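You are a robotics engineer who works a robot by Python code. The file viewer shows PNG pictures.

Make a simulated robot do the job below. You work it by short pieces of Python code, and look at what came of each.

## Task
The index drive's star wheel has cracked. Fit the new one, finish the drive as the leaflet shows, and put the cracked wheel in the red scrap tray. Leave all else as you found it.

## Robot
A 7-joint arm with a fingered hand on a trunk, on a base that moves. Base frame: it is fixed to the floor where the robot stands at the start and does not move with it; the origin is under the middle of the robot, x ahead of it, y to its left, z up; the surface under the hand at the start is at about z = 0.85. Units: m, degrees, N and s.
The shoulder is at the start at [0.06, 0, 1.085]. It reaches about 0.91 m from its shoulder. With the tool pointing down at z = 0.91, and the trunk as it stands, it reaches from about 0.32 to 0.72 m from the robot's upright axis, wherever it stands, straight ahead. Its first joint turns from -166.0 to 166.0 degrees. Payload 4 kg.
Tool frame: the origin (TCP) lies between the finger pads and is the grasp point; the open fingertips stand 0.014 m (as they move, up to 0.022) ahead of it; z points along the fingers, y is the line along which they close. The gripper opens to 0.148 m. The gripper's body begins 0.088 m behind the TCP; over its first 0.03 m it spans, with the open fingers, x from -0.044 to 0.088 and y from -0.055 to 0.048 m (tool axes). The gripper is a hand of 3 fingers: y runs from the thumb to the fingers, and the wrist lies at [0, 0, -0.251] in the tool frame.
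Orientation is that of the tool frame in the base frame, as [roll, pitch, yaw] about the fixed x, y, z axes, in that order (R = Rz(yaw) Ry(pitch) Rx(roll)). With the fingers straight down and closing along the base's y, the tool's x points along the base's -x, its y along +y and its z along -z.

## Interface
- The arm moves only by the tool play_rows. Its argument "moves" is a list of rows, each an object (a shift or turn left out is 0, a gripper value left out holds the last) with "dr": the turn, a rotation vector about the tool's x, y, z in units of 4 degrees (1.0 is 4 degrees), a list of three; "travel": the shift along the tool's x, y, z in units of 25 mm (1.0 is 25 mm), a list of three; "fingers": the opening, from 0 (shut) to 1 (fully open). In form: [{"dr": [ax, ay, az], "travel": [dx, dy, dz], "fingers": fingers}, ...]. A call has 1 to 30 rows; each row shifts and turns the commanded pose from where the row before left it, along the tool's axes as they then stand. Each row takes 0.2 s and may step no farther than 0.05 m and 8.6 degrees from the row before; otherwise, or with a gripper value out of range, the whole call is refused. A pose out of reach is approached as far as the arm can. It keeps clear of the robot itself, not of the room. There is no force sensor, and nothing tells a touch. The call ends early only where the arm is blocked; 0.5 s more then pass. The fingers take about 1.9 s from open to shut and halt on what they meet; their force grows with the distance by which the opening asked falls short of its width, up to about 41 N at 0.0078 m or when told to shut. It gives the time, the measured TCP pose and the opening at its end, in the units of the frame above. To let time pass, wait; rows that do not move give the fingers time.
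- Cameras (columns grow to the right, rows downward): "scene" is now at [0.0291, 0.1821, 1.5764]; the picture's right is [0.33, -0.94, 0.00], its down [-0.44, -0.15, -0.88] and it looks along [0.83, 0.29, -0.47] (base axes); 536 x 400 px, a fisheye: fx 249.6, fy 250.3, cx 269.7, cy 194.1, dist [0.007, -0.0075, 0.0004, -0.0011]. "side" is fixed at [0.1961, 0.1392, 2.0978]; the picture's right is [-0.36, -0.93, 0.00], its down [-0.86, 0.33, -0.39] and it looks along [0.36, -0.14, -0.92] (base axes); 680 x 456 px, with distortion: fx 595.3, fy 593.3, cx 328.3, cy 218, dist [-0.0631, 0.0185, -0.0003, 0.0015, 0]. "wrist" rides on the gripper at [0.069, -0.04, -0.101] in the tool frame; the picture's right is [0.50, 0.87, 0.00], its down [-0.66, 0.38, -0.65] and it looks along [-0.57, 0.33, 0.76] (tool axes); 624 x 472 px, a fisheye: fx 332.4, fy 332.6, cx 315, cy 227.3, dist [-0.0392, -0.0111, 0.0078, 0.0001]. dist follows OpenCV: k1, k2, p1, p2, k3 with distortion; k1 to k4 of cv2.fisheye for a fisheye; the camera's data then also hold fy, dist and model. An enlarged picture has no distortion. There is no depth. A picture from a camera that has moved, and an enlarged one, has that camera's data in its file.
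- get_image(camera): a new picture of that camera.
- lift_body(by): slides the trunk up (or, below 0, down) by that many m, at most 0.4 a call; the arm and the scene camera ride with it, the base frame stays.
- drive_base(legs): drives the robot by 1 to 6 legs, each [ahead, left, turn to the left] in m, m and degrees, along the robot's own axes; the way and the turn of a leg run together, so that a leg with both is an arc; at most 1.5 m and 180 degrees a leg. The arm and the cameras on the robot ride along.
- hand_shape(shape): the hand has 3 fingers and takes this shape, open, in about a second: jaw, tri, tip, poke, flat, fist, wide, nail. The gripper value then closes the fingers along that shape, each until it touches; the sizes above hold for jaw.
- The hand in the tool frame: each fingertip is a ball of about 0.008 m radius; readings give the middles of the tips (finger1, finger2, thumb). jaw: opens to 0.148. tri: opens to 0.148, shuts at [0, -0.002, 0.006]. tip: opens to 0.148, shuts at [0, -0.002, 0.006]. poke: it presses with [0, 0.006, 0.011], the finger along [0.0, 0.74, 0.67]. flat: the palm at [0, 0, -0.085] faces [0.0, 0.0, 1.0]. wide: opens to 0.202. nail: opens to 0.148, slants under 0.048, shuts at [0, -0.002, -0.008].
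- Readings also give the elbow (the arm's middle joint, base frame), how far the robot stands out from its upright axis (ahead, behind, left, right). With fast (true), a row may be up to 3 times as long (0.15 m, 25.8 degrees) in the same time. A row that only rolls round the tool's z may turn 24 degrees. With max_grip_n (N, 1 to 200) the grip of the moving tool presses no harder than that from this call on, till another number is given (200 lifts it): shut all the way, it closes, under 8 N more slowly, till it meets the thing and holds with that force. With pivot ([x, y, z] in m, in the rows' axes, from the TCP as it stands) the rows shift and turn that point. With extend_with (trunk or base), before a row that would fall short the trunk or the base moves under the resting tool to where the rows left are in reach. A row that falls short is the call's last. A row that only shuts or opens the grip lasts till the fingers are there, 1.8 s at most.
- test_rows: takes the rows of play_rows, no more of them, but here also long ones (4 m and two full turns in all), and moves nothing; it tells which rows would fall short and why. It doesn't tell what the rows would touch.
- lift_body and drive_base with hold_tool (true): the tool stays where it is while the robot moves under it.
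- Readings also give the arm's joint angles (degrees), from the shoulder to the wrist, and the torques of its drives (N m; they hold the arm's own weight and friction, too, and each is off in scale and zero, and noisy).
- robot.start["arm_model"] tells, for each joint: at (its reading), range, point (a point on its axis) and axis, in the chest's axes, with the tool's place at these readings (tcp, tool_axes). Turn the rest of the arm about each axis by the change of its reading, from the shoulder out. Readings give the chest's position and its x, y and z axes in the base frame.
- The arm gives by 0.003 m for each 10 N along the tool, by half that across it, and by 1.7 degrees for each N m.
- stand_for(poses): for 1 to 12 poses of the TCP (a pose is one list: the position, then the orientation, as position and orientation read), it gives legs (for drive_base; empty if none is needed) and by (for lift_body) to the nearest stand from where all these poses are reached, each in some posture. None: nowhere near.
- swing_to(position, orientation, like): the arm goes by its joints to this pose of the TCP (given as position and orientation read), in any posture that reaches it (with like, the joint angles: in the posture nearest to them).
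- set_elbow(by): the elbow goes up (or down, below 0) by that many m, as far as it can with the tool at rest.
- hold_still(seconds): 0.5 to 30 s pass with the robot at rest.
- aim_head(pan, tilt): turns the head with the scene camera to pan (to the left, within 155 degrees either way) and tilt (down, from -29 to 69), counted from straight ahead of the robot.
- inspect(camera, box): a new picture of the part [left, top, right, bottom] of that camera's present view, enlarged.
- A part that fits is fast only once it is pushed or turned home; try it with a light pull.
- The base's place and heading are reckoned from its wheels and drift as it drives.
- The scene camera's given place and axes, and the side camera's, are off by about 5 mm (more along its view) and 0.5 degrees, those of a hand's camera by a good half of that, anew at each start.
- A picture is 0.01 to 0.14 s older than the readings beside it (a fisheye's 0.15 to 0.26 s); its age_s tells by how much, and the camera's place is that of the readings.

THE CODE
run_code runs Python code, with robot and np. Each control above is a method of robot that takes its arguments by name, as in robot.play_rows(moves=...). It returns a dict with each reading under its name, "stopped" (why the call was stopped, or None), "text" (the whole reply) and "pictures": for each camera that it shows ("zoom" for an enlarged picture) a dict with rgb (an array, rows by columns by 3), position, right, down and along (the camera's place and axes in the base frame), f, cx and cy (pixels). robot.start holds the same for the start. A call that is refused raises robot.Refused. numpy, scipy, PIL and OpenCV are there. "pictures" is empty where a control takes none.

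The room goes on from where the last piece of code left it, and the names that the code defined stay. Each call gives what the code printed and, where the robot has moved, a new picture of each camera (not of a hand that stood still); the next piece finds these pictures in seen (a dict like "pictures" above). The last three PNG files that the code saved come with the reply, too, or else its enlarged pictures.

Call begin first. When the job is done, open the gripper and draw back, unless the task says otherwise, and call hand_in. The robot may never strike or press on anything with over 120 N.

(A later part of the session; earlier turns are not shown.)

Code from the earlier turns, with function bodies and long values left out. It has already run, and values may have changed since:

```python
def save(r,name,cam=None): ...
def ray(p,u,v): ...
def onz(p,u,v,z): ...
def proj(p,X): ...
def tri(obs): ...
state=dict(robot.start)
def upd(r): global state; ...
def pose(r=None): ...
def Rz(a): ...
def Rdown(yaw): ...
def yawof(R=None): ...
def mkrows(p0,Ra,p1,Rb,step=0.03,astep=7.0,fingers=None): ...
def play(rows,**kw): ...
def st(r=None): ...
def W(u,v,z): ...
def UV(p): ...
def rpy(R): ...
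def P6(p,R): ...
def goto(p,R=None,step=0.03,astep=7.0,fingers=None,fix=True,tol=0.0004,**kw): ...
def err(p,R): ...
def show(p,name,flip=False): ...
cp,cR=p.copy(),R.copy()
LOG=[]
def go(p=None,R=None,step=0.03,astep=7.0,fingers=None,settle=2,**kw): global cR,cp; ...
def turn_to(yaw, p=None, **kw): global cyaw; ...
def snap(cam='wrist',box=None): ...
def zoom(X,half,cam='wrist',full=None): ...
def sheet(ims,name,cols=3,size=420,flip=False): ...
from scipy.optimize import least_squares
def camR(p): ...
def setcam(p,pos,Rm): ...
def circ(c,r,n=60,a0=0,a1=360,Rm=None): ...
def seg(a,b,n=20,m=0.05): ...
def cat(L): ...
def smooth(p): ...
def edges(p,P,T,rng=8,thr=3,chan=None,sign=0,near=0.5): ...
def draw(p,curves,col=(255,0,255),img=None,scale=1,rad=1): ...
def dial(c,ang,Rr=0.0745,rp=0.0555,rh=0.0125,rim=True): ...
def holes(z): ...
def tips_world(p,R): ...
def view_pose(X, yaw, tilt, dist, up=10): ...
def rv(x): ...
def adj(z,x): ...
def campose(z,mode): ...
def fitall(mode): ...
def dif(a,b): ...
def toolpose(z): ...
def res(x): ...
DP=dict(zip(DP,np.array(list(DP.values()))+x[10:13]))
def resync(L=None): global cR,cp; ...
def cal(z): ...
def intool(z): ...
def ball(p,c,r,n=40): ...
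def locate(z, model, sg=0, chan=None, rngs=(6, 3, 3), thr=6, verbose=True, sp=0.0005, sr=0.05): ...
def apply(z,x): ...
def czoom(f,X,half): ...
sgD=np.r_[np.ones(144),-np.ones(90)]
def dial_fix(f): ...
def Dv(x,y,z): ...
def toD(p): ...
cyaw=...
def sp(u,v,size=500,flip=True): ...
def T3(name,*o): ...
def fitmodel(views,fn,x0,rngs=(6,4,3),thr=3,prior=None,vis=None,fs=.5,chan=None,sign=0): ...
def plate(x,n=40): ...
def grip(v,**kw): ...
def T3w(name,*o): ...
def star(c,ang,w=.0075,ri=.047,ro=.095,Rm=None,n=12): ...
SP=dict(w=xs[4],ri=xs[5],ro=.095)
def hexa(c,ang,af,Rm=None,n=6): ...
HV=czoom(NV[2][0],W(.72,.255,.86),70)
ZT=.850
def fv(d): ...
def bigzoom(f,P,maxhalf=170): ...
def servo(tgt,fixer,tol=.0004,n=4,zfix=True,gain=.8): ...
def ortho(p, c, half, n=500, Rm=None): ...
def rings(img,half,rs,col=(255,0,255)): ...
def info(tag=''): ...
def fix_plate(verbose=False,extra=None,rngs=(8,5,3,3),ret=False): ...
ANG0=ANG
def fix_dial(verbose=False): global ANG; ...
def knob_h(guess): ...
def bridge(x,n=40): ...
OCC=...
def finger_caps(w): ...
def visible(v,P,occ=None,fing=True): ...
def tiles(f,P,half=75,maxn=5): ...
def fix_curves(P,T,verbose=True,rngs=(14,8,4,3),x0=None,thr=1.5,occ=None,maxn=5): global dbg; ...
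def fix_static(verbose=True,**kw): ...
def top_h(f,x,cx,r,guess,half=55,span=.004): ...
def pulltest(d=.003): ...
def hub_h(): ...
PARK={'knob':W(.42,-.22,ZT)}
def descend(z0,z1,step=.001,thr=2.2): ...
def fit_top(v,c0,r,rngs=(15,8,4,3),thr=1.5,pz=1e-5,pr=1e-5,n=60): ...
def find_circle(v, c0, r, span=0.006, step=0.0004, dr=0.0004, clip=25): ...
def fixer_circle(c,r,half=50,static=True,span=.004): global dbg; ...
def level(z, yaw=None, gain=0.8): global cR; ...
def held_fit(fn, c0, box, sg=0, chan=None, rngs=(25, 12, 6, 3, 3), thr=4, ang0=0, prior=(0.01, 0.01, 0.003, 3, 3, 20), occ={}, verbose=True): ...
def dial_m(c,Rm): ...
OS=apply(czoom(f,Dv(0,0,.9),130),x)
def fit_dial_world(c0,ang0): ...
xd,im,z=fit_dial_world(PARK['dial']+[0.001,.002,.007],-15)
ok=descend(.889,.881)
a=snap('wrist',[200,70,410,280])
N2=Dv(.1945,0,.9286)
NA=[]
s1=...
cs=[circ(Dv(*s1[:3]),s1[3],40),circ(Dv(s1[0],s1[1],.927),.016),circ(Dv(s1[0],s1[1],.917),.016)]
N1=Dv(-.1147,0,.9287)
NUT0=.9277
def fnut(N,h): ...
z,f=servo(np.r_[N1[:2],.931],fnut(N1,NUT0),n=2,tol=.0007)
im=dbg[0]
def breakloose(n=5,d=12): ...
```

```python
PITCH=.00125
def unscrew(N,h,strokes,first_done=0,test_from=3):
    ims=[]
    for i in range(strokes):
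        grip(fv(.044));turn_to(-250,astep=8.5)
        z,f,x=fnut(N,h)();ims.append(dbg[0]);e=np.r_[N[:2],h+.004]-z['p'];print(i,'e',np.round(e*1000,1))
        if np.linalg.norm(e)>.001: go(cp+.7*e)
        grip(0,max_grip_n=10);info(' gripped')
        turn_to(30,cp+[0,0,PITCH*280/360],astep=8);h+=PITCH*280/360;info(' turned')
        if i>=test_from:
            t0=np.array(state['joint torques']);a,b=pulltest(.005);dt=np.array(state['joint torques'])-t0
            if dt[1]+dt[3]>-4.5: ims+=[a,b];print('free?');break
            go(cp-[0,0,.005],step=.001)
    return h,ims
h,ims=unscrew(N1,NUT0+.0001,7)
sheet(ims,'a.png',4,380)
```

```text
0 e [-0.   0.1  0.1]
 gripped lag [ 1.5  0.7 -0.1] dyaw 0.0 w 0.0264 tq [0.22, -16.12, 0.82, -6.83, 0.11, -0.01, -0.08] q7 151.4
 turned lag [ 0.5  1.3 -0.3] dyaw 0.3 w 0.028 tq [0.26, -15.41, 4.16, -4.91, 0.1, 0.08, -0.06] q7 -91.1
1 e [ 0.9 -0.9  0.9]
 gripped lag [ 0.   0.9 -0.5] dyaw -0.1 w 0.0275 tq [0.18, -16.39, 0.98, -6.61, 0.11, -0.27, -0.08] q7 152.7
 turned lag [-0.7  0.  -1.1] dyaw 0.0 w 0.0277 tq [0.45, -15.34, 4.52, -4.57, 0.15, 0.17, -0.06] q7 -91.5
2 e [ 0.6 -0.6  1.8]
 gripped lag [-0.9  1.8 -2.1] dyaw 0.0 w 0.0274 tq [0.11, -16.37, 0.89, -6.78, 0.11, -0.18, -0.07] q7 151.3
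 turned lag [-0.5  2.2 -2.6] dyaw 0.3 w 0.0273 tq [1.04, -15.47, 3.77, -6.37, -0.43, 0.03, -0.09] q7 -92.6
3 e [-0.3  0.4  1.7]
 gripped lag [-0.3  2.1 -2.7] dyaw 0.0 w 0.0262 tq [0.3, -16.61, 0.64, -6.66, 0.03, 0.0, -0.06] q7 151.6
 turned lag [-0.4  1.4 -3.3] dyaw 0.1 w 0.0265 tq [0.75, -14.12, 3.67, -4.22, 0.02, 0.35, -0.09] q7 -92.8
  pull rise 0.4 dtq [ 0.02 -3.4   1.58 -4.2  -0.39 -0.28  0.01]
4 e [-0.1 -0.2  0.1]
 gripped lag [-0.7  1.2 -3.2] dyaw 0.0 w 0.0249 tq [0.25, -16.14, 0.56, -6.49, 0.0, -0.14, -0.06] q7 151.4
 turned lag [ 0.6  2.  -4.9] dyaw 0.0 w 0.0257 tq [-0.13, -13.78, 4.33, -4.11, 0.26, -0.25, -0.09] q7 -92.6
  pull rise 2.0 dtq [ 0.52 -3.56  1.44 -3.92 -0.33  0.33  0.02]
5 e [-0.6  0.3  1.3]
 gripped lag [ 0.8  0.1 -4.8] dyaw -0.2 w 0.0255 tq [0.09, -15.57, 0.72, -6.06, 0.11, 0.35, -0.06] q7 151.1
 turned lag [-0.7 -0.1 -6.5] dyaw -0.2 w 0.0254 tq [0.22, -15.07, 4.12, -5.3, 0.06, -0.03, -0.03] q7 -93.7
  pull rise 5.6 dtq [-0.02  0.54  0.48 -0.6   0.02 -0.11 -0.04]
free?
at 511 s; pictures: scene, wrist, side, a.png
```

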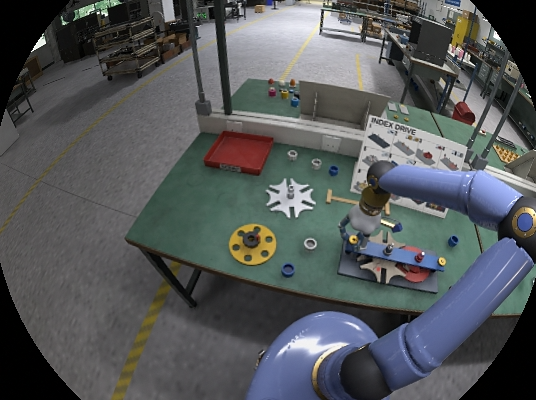

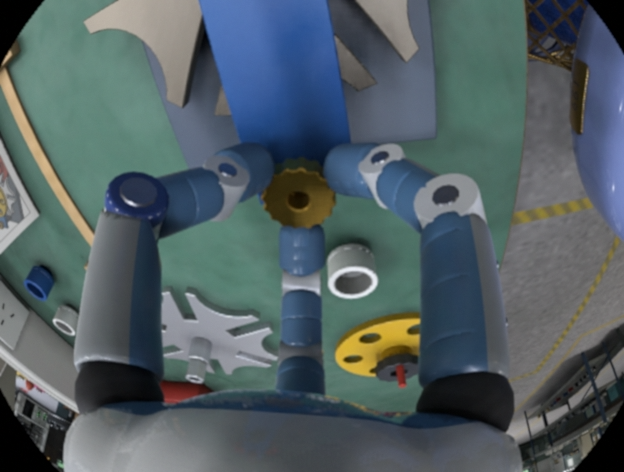

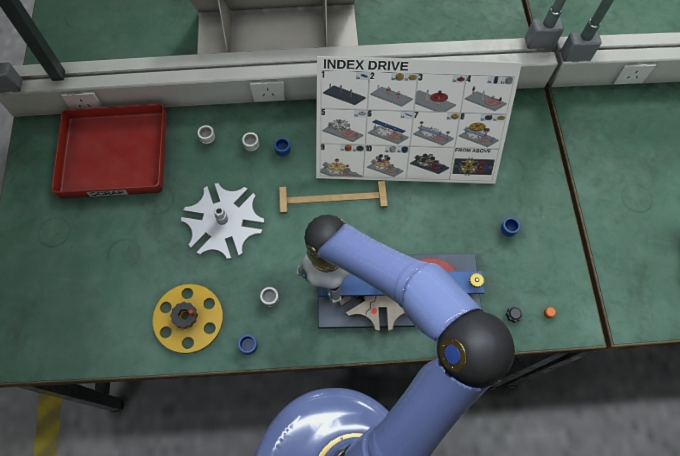

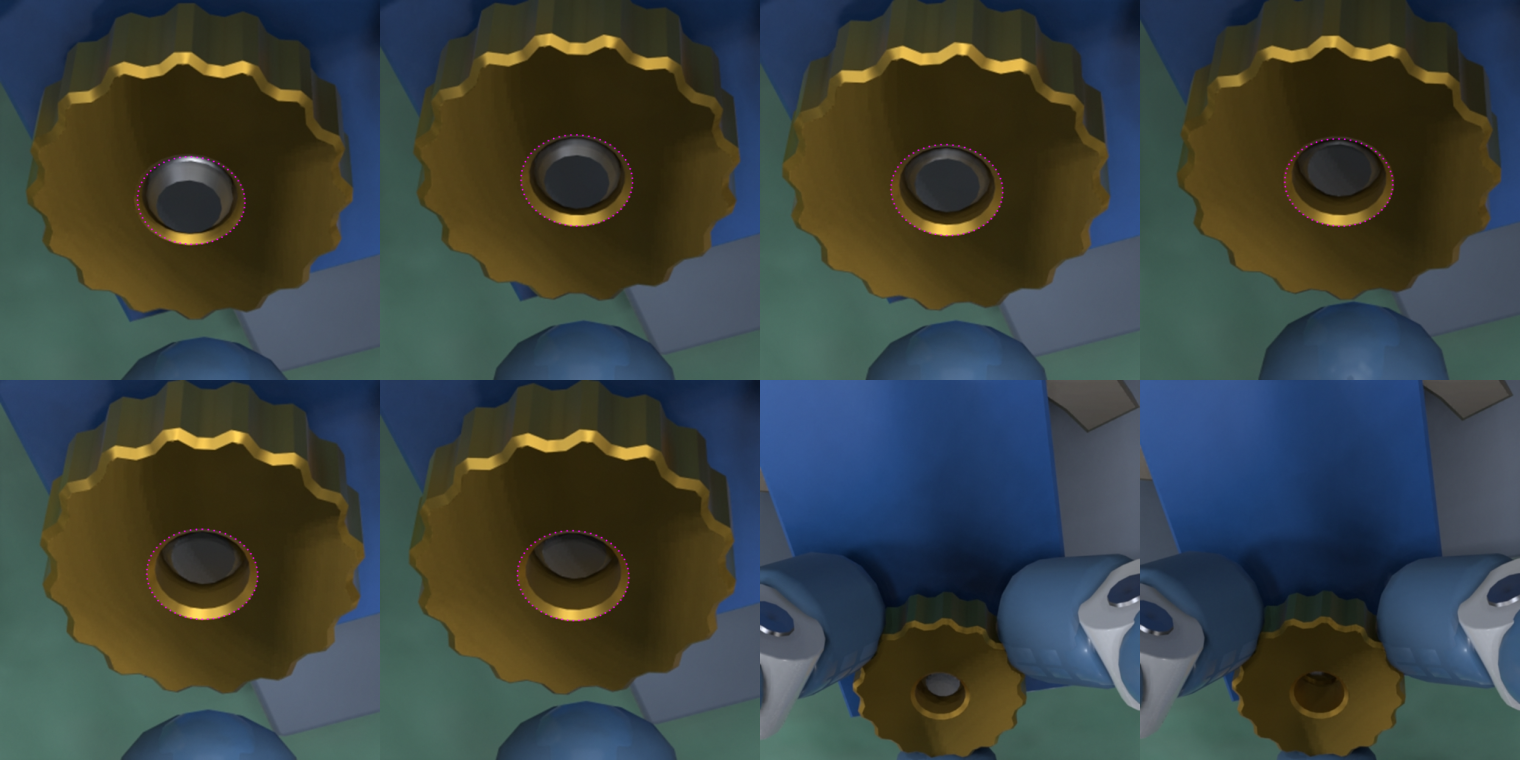

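```python
go(cp+[0,0,.012],step=.002);a=snap('wrist',[220,90,390,260]);LOG.clear();go(cp+[0,0,.03],step=.006);go(cp+[0,0,.035]);turn_to(-10);turn_to(-50)
del OCC['n1'],OCC['n1b']
b=snap('wrist',[220,40,390,210])
PARK['n1']=W(.51,-.22,ZT)
go(np.r_[PARK['n1'][:2],cp[2]]);go(cp-[0,0,.05]);go(cp-[0,0,.03]);resync()
def setdown(z0,z1,w,name=None,up=.13):
    ok=descend(z0,z1);a=cal(snap('wrist',[220,90,390,260]))
    if not ok: print('NO CONTACT');return a,a
    grip(fv(w));b=cal(snap('wrist',[220,90,390,260]));go(cp+[0,0,.025],step=.005);go(cp+[0,0,up-.025]);return a,b
c,d=setdown(.872,.863,.044)
sheet([a,b,c,d],'a.png',2,500)
```

```text
resync 7 [-3.0784  0.6873 -5.5456] [-0.117   0.1689 -0.1713]
  z 0.8710 read 0.8711 dq2 0.46 dq4 -0.07
  z 0.8700 read 0.8696 dq2 0.02 dq4 -0.16
  z 0.8690 read 0.8686 dq2 -0.30 dq4 0.23
  z 0.8680 read 0.8687 dq2 0.38 dq4 -0.02
  z 0.8670 read 0.8669 dq2 -0.06 dq4 0.26
  z 0.8660 read 0.8665 dq2 0.41 dq4 -0.10
  z 0.8650 read 0.8667 dq2 2.35 dq4 0.85
at 536 s; pictures: scene, wrist, side, a.png
```

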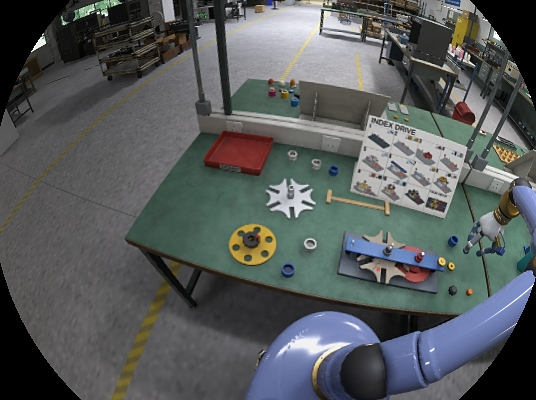

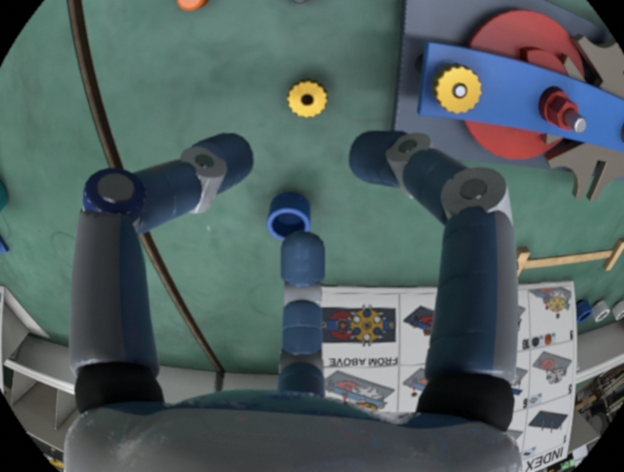

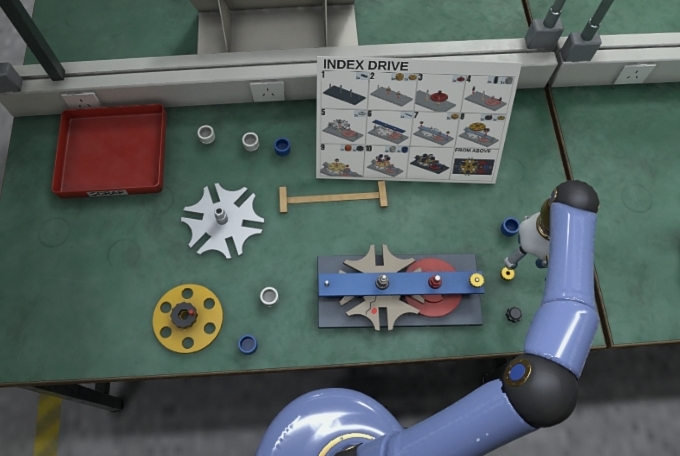

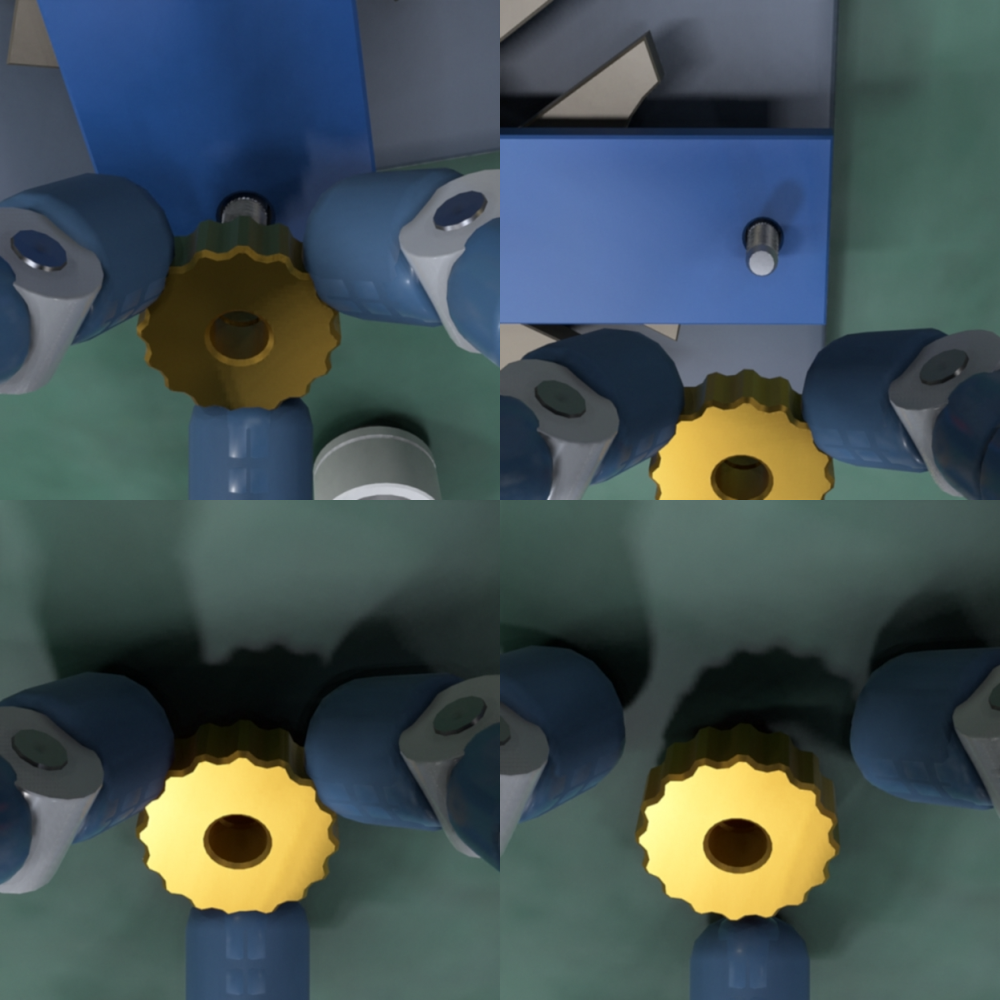

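```python
f=cal(snap());c=czoom(f,PARK['n1']+[0,0,.012],45);k0=find_circle(c,PARK['n1']+[0,0,.0145],.005);PARK['n1']=np.r_[k0[:2],ZT];print(UV(k0))
go(np.r_[N2[:2],1.0]);print(state['joint angles'])
go(np.r_[N2[:2],.975]);z,f,x=fix_static();NB0=apply(czoom(f,N2,45),x)
turn_to(-270,astep=8.5);print(state['joint angles'])
go(np.r_[N2[:2],.95],step=.01);servo(np.r_[N2[:2],.95],fnut(N2,NUT0),n=1,zfix=False)
go(cp-[0,0,.0175],step=.004);z,f=servo(np.r_[N2[:2],.932],fnut(N2,NUT0),n=2,tol=.0007);im=dbg[0];info()
grip(0,max_grip_n=22);info('gripped');print(state['fingertips'])
for i in range(5):
    turn_to(cyaw+4,astep=4);info()
sheet([rings(ortho(NB0,np.r_[N2[:2],NUT0],.022),.022,[.0145]),im,snap('wrist',[220,90,390,260])],'a.png',3,520)
```

```text
[ 0.5088 -0.2203  0.8645]
[77.5, 31.7, 54.9, 98.6, -28.7, 64.8, -71.4]
  fix n 157 med 0.26 inl 0.98 [40.8, 24.0, 4.5, 100.4, -2.1, 55.6, 127.0]
 servo e [-0.81 -1.98  0.  ] tilt [ 0.13 -0.03] corr [0.1 1.3 0. ] [0. 0. 0.]
 servo e [-0.05  0.51  0.  ] tilt [ 0.16 -0.03] corr [0.  0.9 0. ] [0. 0. 0.]
 servo e [ 0.14 -0.59  0.63] tilt [0.13 0.02] corr [-0.3  2.1  0. ] [0. 0. 0.]
 lag [ 0.8  0.5 -0.6] dyaw 0.2 w 0.0444 tq [0.28, -21.49, 0.8, -6.83, 0.15, -0.13, -0.1] q7 127.7
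gripped lag [ 0.9  0.5 -0.8] dyaw 0.1 w 0.0251 tq [-0.62, -23.58, 1.36, -7.12, 0.31, 0.42, -0.06] q7 127.8
[[0.0169, 0.0094, 0.0056], [-0.0175, 0.0102, 0.0061], [0.0005, -0.0198, 0.0055]]
 lag [ 1.1  0.5 -0.7] dyaw -0.0 w 0.0248 tq [-0.63, -23.65, 1.69, -7.91, 0.35, 0.57, -0.08] q7 124.4
 lag [ 1.2  0.5 -0.8] dyaw -0.3 w 0.0251 tq [-0.63, -24.55, 2.28, -7.52, 0.48, 0.39, -0.11] q7 120.9
 lag [ 1.   0.5 -0.6] dyaw -0.4 w 0.0251 tq [0.04, -24.93, 1.31, -7.61, 0.22, 1.04, -0.1] q7 117.2
 lag [ 1.   0.3 -0.6] dyaw 0.0 w 0.0251 tq [0.55, -25.48, 1.17, -8.78, 0.01, 0.45, -0.09] q7 113.2
 lag [ 1.2  0.4 -0.7] dyaw -0.1 w 0.0251 tq [-0.24, -24.01, 1.88, -7.66, 0.29, 0.61, -0.12] q7 109.8
at 554 s; pictures: scene, wrist, side, a.png
```

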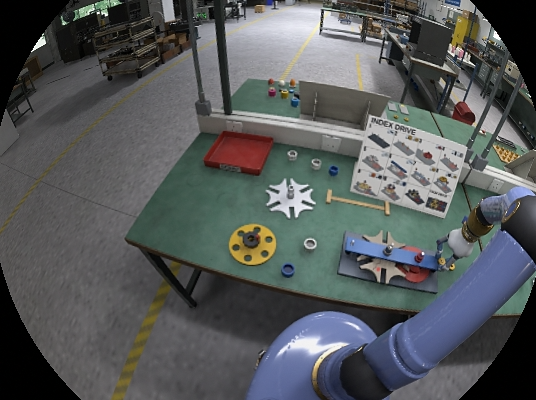

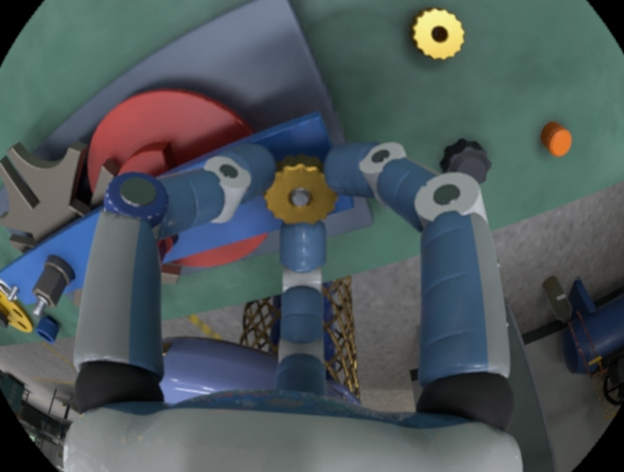

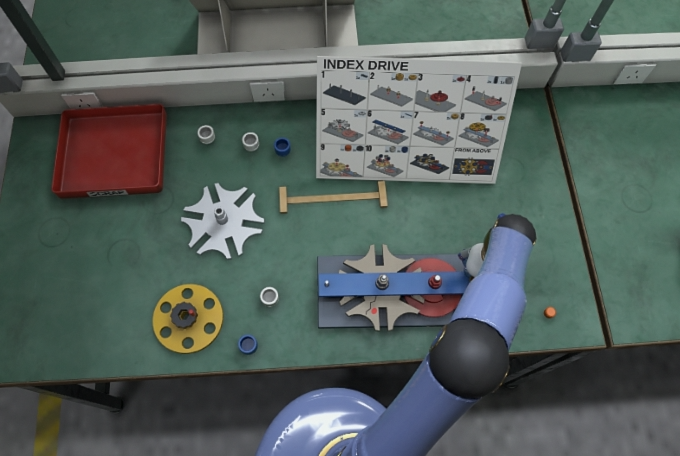

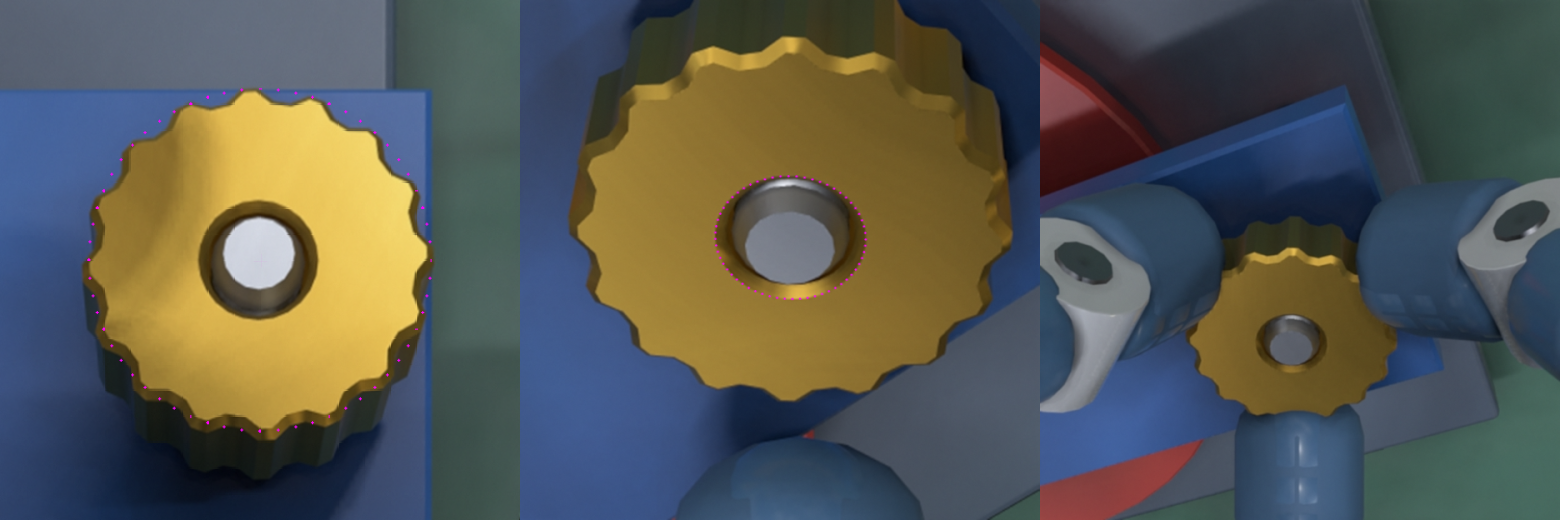

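```python
h,ims=unscrew(N2,NUT0+.0001,7,test_from=5)
sheet(ims,'a.png',4,380)
```

```text
0 e [-0.5 -0.1 -2.3]
 gripped lag [0.8 1.5 1.1] dyaw -0.1 w 0.0241 tq [0.9, -20.82, 0.35, -7.24, -0.1, -0.19, -0.09] q7 109.7
 turned lag [2.  1.9 1.5] dyaw 0.2 w 0.025 tq [1.64, -20.33, 4.17, -5.84, -0.58, 0.71, -0.06] q7 -135.3
1 e [ 0.4 -0.8 -0.2]
 gripped lag [0.3 0.2 1.1] dyaw -0.1 w 0.0265 tq [0.49, -20.87, 0.4, -6.84, -0.07, 0.06, -0.04] q7 109.4
 turned lag [ 2.2  0.6 -0.8] dyaw 0.0 w 0.0266 tq [1.14, -19.53, 4.28, -4.35, -0.13, 1.14, -0.07] q7 -135.0
2 e [-0.6  0.6  1.1]
 gripped lag [3.  0.6 0.1] dyaw -0.4 w 0.0248 tq [0.9, -20.67, 0.1, -8.17, -0.14, -0.62, -0.09] q7 109.8
 turned lag [ 2.2  0.4 -2.1] dyaw 0.0 w 0.0252 tq [1.19, -19.19, 3.51, -4.22, -0.17, 1.12, -0.1] q7 -134.9
3 e [ 0.2 -0.7  0.9]
 gripped lag [ 0.2  0.5 -1.4] dyaw -0.5 w 0.0271 tq [0.03, -24.17, 1.07, -8.72, 0.17, -0.29, -0.07] q7 109.3
 turned lag [ 0.6  0.9 -2.1] dyaw -0.3 w 0.0269 tq [0.27, -18.37, 5.03, -4.37, 0.02, -0.1, -0.09] q7 -134.8
4 e [0.2 1.1 3.8]
 gripped lag [ 2.6 -0.2 -3.8] dyaw -0.5 w 0.0276 tq [0.03, -22.25, 1.22, -7.95, 0.16, -0.57, -0.07] q7 109.7
 turned lag [ 2.3  1.3 -3.6] dyaw -0.1 w 0.0276 tq [0.99, -19.54, 4.34, -4.39, -0.06, 1.31, -0.05] q7 -135.1
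5 e [ 0.5 -1.2  1. ]
 gripped lag [ 0.7  0.2 -3.8] dyaw -0.7 w 0.0286 tq [0.11, -20.7, 0.93, -7.09, 0.1, -0.24, -0.04] q7 109.7
 turned lag [ 0.7 -0.4 -4.6] dyaw -0.2 w 0.0268 tq [0.47, -20.07, 5.3, -4.81, 0.01, 0.04, -0.03] q7 -135.2
  pull rise 4.6 dtq [-0.23  0.45  0.59 -0.61  0.02 -0.06 -0.03]
free?
at 668 s; pictures: scene, wrist, side, a.png
```

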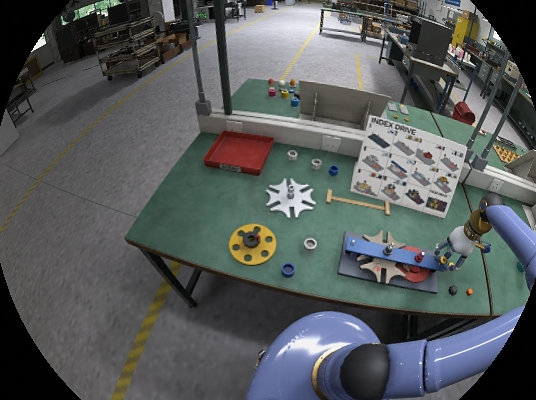

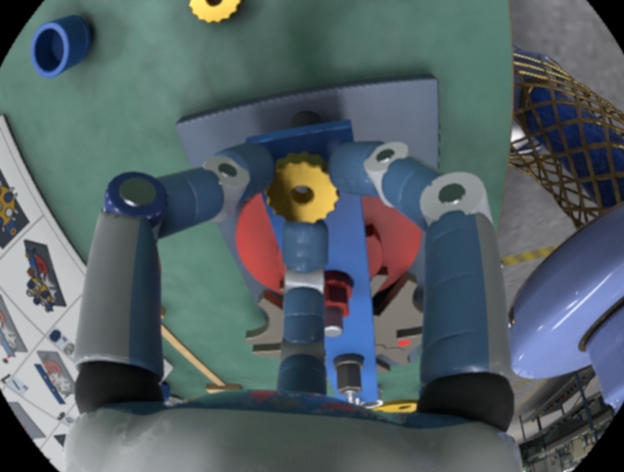

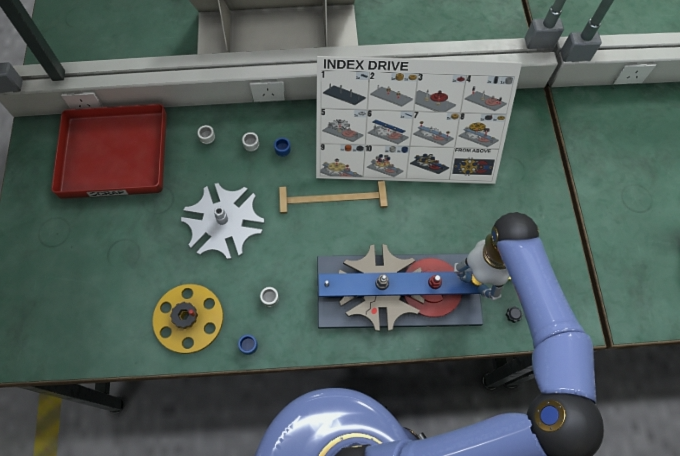

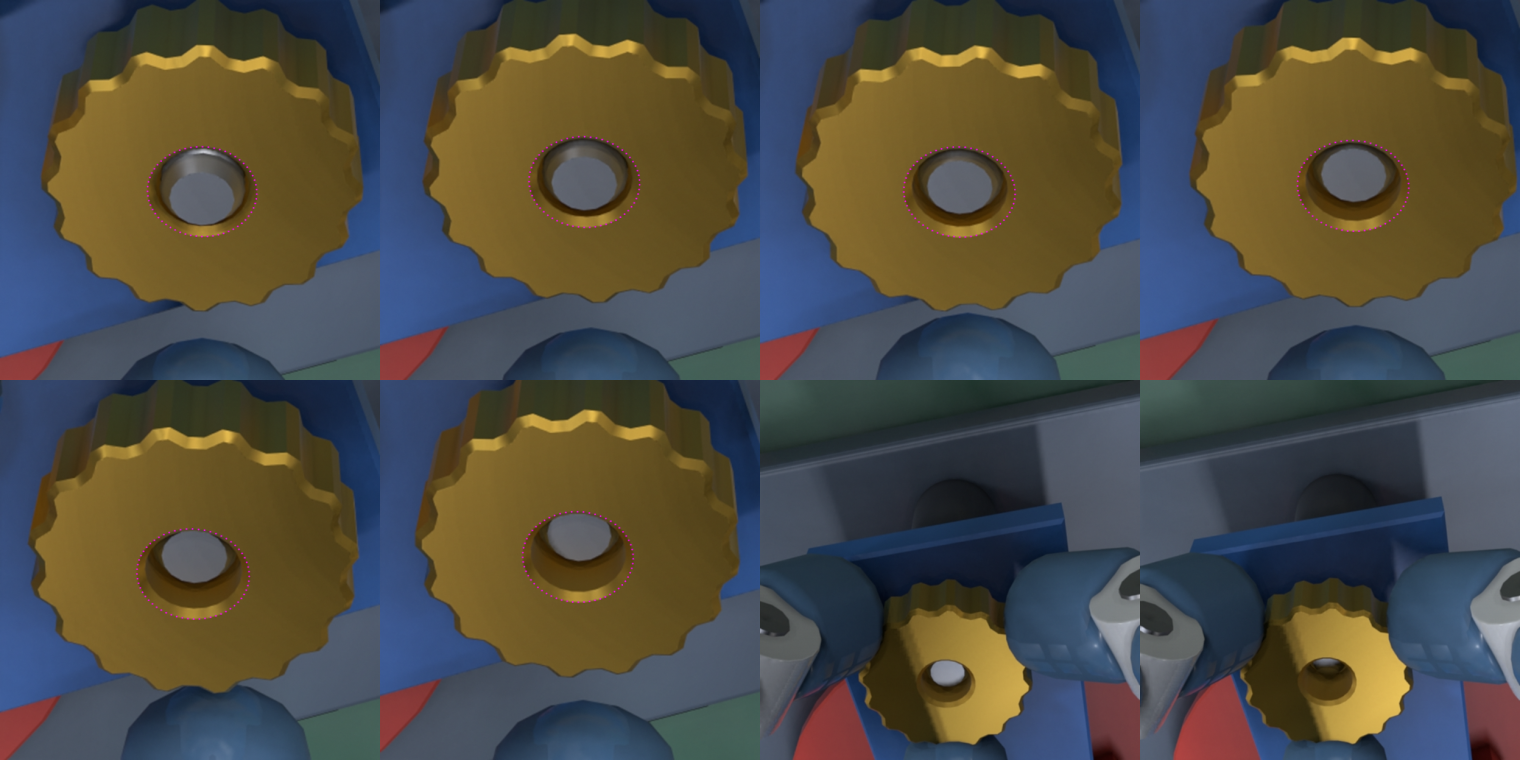

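```python
go(cp+[0,0,.012],step=.002);a=snap('wrist',[220,90,390,260]);LOG.clear();go(cp+[0,0,.03],step=.006);go(cp+[0,0,.025]);turn_to(-10);turn_to(-50)
del OCC['n2'],OCC['n2b']
b=snap('wrist',[220,40,390,210])
PARK['n2']=W(.515,-.305,ZT)
go(np.r_[PARK['n2'][:2],cp[2]]);go(cp-[0,0,.04]);go(cp-[0,0,.03]);resync()
c,d=setdown(.875,.863,.044)
f=cal(snap());v=czoom(f,PARK['n2']+[0,0,.012],45);k0=find_circle(v,PARK['n2']+[0,0,.0145],.005);PARK['n2']=np.r_[k0[:2],ZT];print(UV(k0))
sheet([a,b,c,d],'a.png',2,500)
```

```text
resync 7 [ 0.1779  1.6523 -5.8457] [ 0.0362 -0.2897 -0.3426]
  z 0.8740 read 0.8746 dq2 1.28 dq4 -0.62
  z 0.8730 read 0.8747 dq2 1.03 dq4 -0.50
  z 0.8720 read 0.8713 dq2 0.51 dq4 -0.25
  z 0.8710 read 0.8709 dq2 0.45 dq4 -0.34
  z 0.8700 read 0.8709 dq2 0.58 dq4 -0.30
  z 0.8690 read 0.8699 dq2 0.95 dq4 -0.48
  z 0.8680 read 0.8686 dq2 1.66 dq4 0.13
  z 0.8670 read 0.8681 dq2 2.92 dq4 0.62
[ 0.5155 -0.3026  0.8645]
at 693 s; pictures: scene, wrist, side, a.png
```

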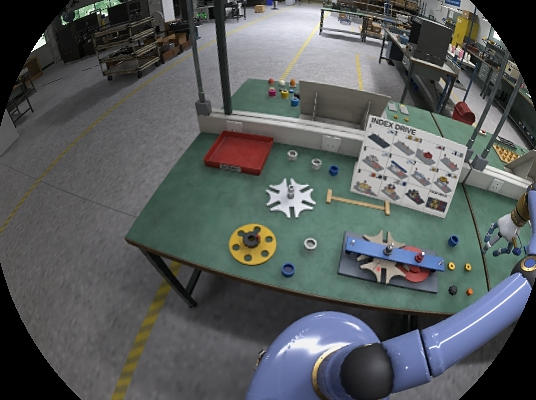

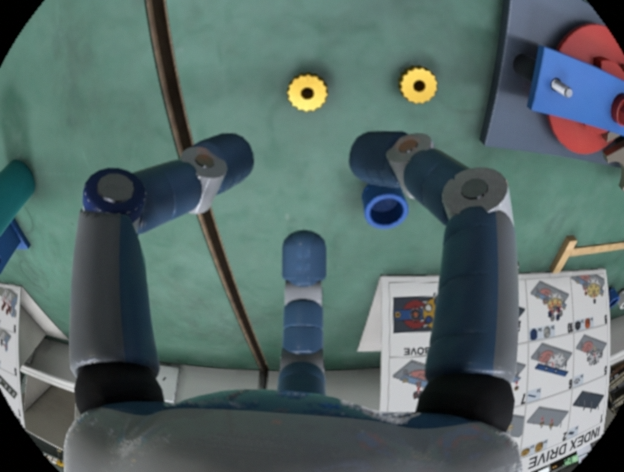

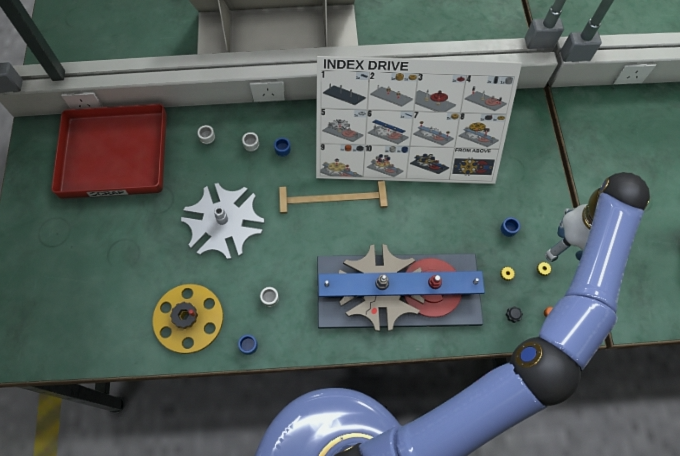

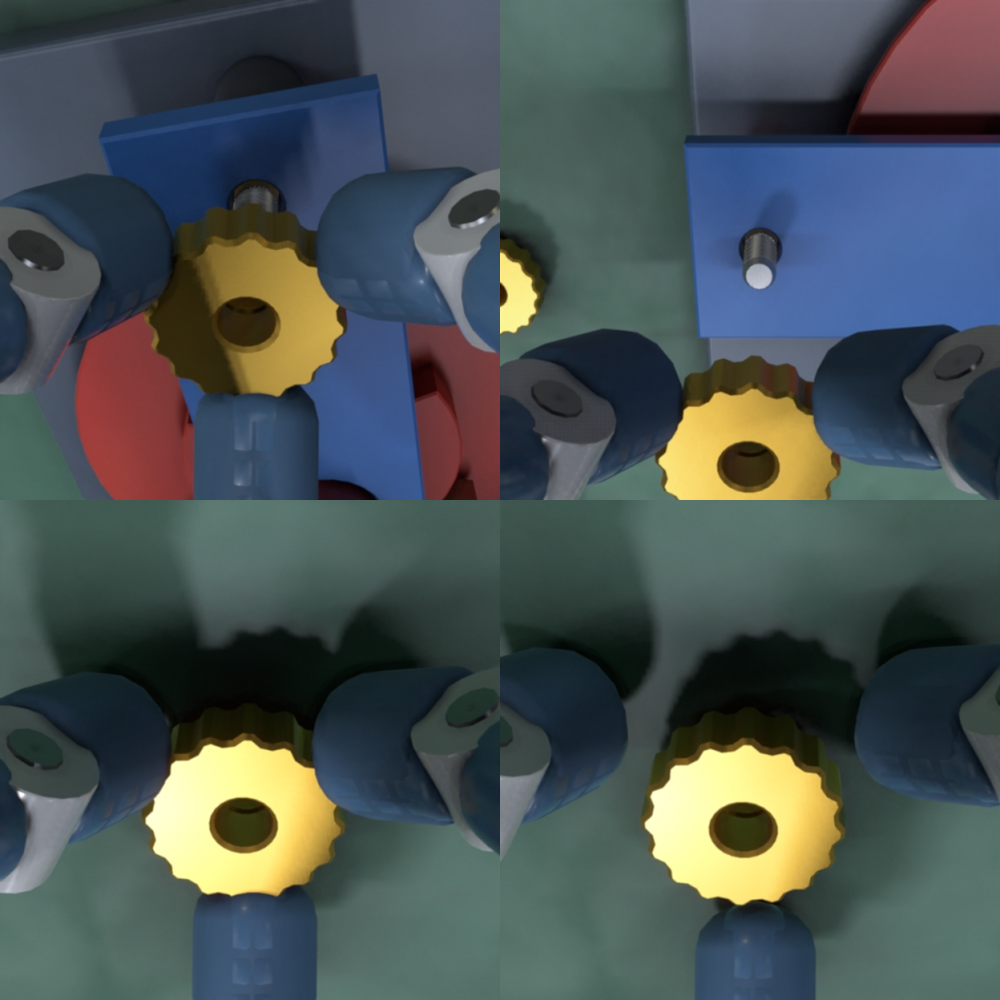

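```python
import io,contextlib
def quiet(fn,*a,**k):
    with contextlib.redirect_stdout(io.StringIO()): return fn(*a,**k)
PINS={'n1':(N1,.003),'st':(Dv(-.0001,0,.9595),.003),'sh':(Dv(.1096,0,.9478),.0046),'n2':(N2,.003)}
def inpic(f,X,m=12):
    u,v=proj(f,X)[0];d=(np.array(X)-f['position']);d/=np.linalg.norm(d)
    return m<u<624-m and m<v<380 and np.hypot(u-315,v-227)<330 and d@f['along']>.3
def see_pins(f,names=None,occ={},span=.004):
    out={}
    for n_,(X,r) in PINS.items():
        if names and n_ not in names: continue
        if not inpic(f,X) or not visible(f,np.array([X]),occ)[0]: continue
        v=czoom(f,X,26);c0=find_circle(v,X,r,span,.00025,.0003,40);k_=quiet(fit_top,v,c0,r,(6,4),thr=3,n=40)
        out[n_]=(v,k_[:3],proj(v,k_[:3])[0],draw(v,[circ(k_[:3],r,40)],rad=2))
    return out
def solve_pins(obs,sp=.0012,sr=(.06,.06,.25),spx=.00012):
    def res(x):
        o=[x[:2]/sp,x[2:3]/.0006,x[3:]/np.radians(sr)]
        for n_,(v,X,uv,_) in obs.items():
            o.append((onz(apply(v,x),*uv,PINS[n_][0][2])-PINS[n_][0])[:2]/spx)
        return np.concatenate(o)
    s=least_squares(res,np.zeros(6),x_scale=1e-3,loss='soft_l1',f_scale=2);return s.x,s.fun[6:]*spx*1000
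def fix_pins(names=None,occ={},verbose=False):
    f=cal(snap());obs=see_pins(f,names,occ);x,r=solve_pins(obs)
    global dbg;dbg=[o[3] for o in obs.values()]
    if verbose: print('  pins',list(obs),'res',np.round(r,2),'x',np.round(x[:3]*1000,2),np.round(np.degrees(x[3:]),2))
    f=apply(f,x);return f,f,x
grip(1);PV_=[];ims=[]
for yaw,p in [(-50,Dv(.04,-.03,1.05)),(-110,Dv(-.06,-.03,1.05)),(-230,Dv(.04,.03,1.06)),(-170,Dv(-.05,.03,1.04)),(10,Dv(.12,-.03,1.05)),(-50,Dv(.04,0,1.02))]:
    turn_to(yaw,p,astep=8.5);f=cal(snap());o=see_pins(f);x,r=solve_pins(o);print(yaw,list(o),np.round(r,2),np.round(x[:3]*1000,2),np.round(np.degrees(x[3:]),2));PV_.append((f,o));ims+=[a[3] for a in o.values()]
sheet(ims,'a.png',6,250)
```

```text
-50 ['st', 'sh'] [ 0.01 -0.08 -0.01  0.07] [-0.61  0.77  0.92] [-0.01  0.    0.37]
-110 ['n1', 'st', 'sh', 'n2'] [-0.01 -0.1   0.04  0.08  0.01  0.35 -0.04 -0.24] [-0.69 -1.19  0.64] [ 0.26 -0.04  0.31]
-230 ['st', 'sh'] [ 0.05 -0.02 -0.06  0.01] [ 0.86  1.81 -0.09] [ 0.02 -0.01  0.69]
-170 ['n1', 'st', 'sh', 'n2'] [-0.05  0.01  0.   -0.07  0.32  0.1  -0.18 -0.03] [-0.09  0.19  0.9 ] [ 0.01 -0.01  0.13]
10 ['n1', 'st', 'sh', 'n2'] [ 0.06  0.07 -0.03 -0.12 -0.21  0.05  0.18 -0.01] [-1.19  0.48  0.24] [-0.06  0.04 -0.41]
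-50 ['st', 'sh'] [ 0.02 -0.06 -0.01  0.07] [-0.67 -0.54  0.98] [-0.02  0.01  0.39]
at 713 s; pictures: scene, wrist, side, a.png
```

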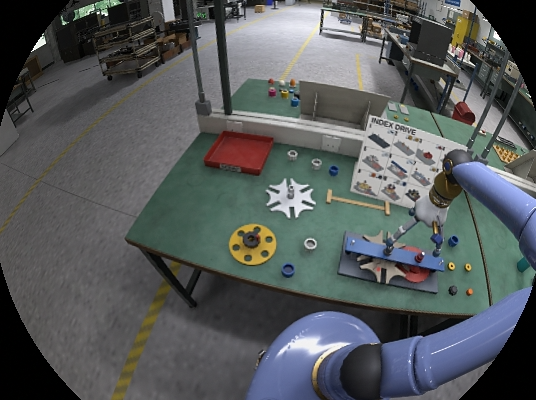

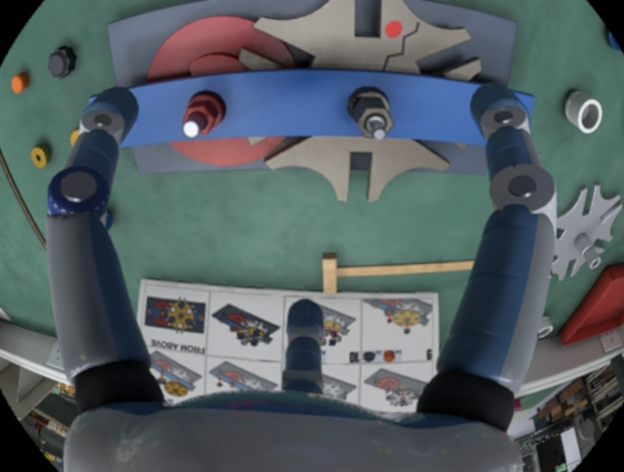

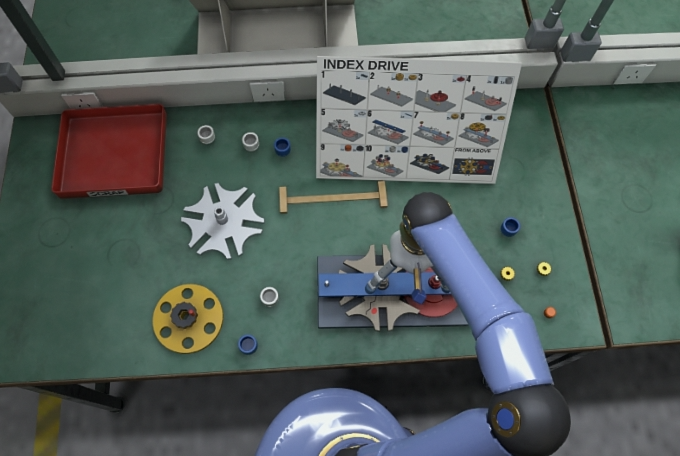

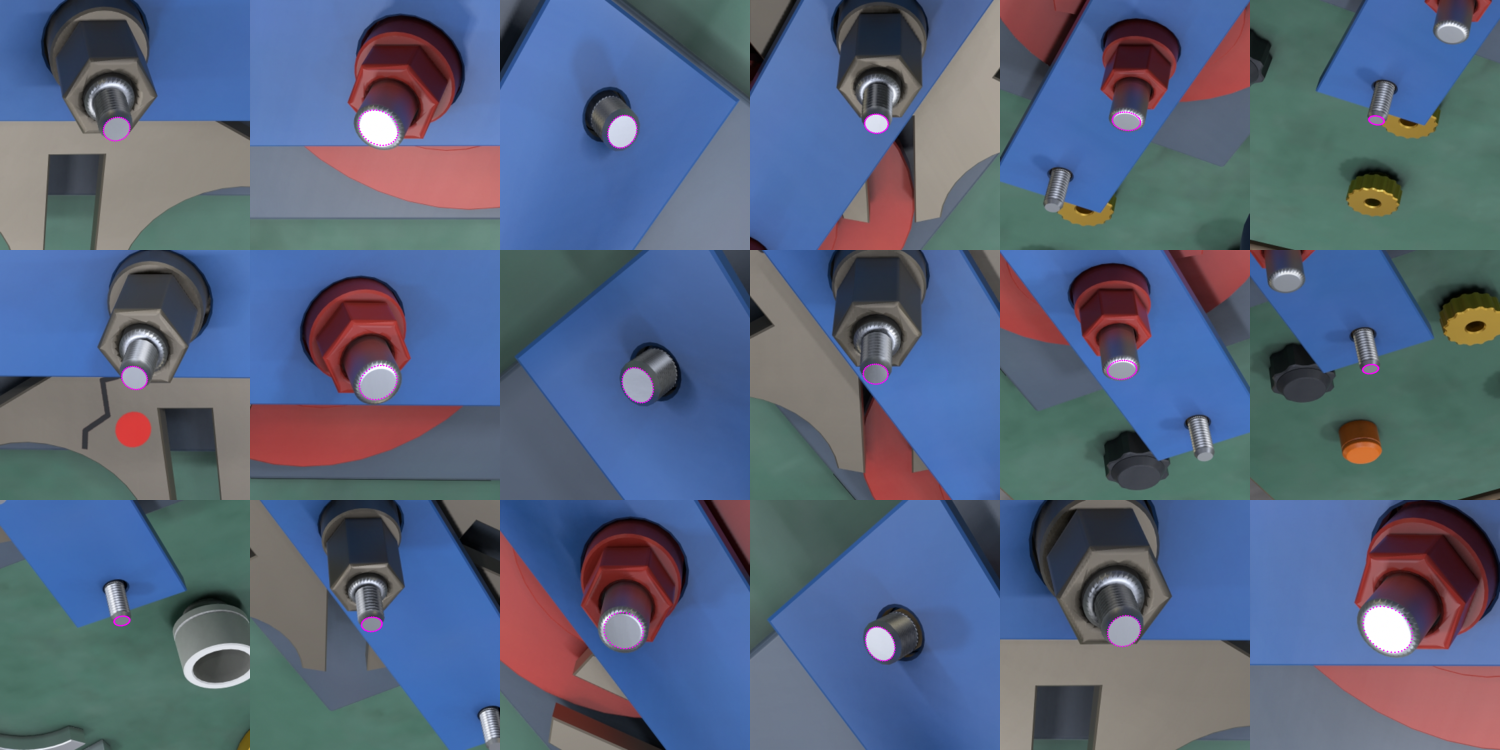

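```python
f,_,x=fix_pins();RV1=apply(czoom(f,W(.71,.03,.86),45),x);OSV=apply(czoom(f,Dv(0,0,.892),120),x)
xo=fitmodel([OSV,OS],lambda x:star(Dv(x[0],x[1],x[2]),x[3],**SP),[0,0,.892,ANG0],(8,5,3),prior=[.002]*3+[3],vis=lambda v,P:visible(v,P,{'b':OCC['bridge'],'c':OCC['bridge2']}))
turn_to(-110,W(.66,.12,1.02));f=cal(snap());RV2=czoom(f,W(.71,.03,.86),45);RV3=f
print(state['joint angles'],state['elbow'])
sheet([RV1,RV2,HV,draw(OSV,star(Dv(*xo[:3]),xo[3],**SP))],'a.png',2,624)
```

```text
fit n 170 med 0.35 inl 0.75 [ -0.0009   0.0009   0.8914 -19.7416]
[32.4, 46.6, 54.8, 71.7, -37.0, 79.9, 22.2] [0.3426, -0.0726, 1.3036]
at 715 s; pictures: scene, wrist, side, a.png
```

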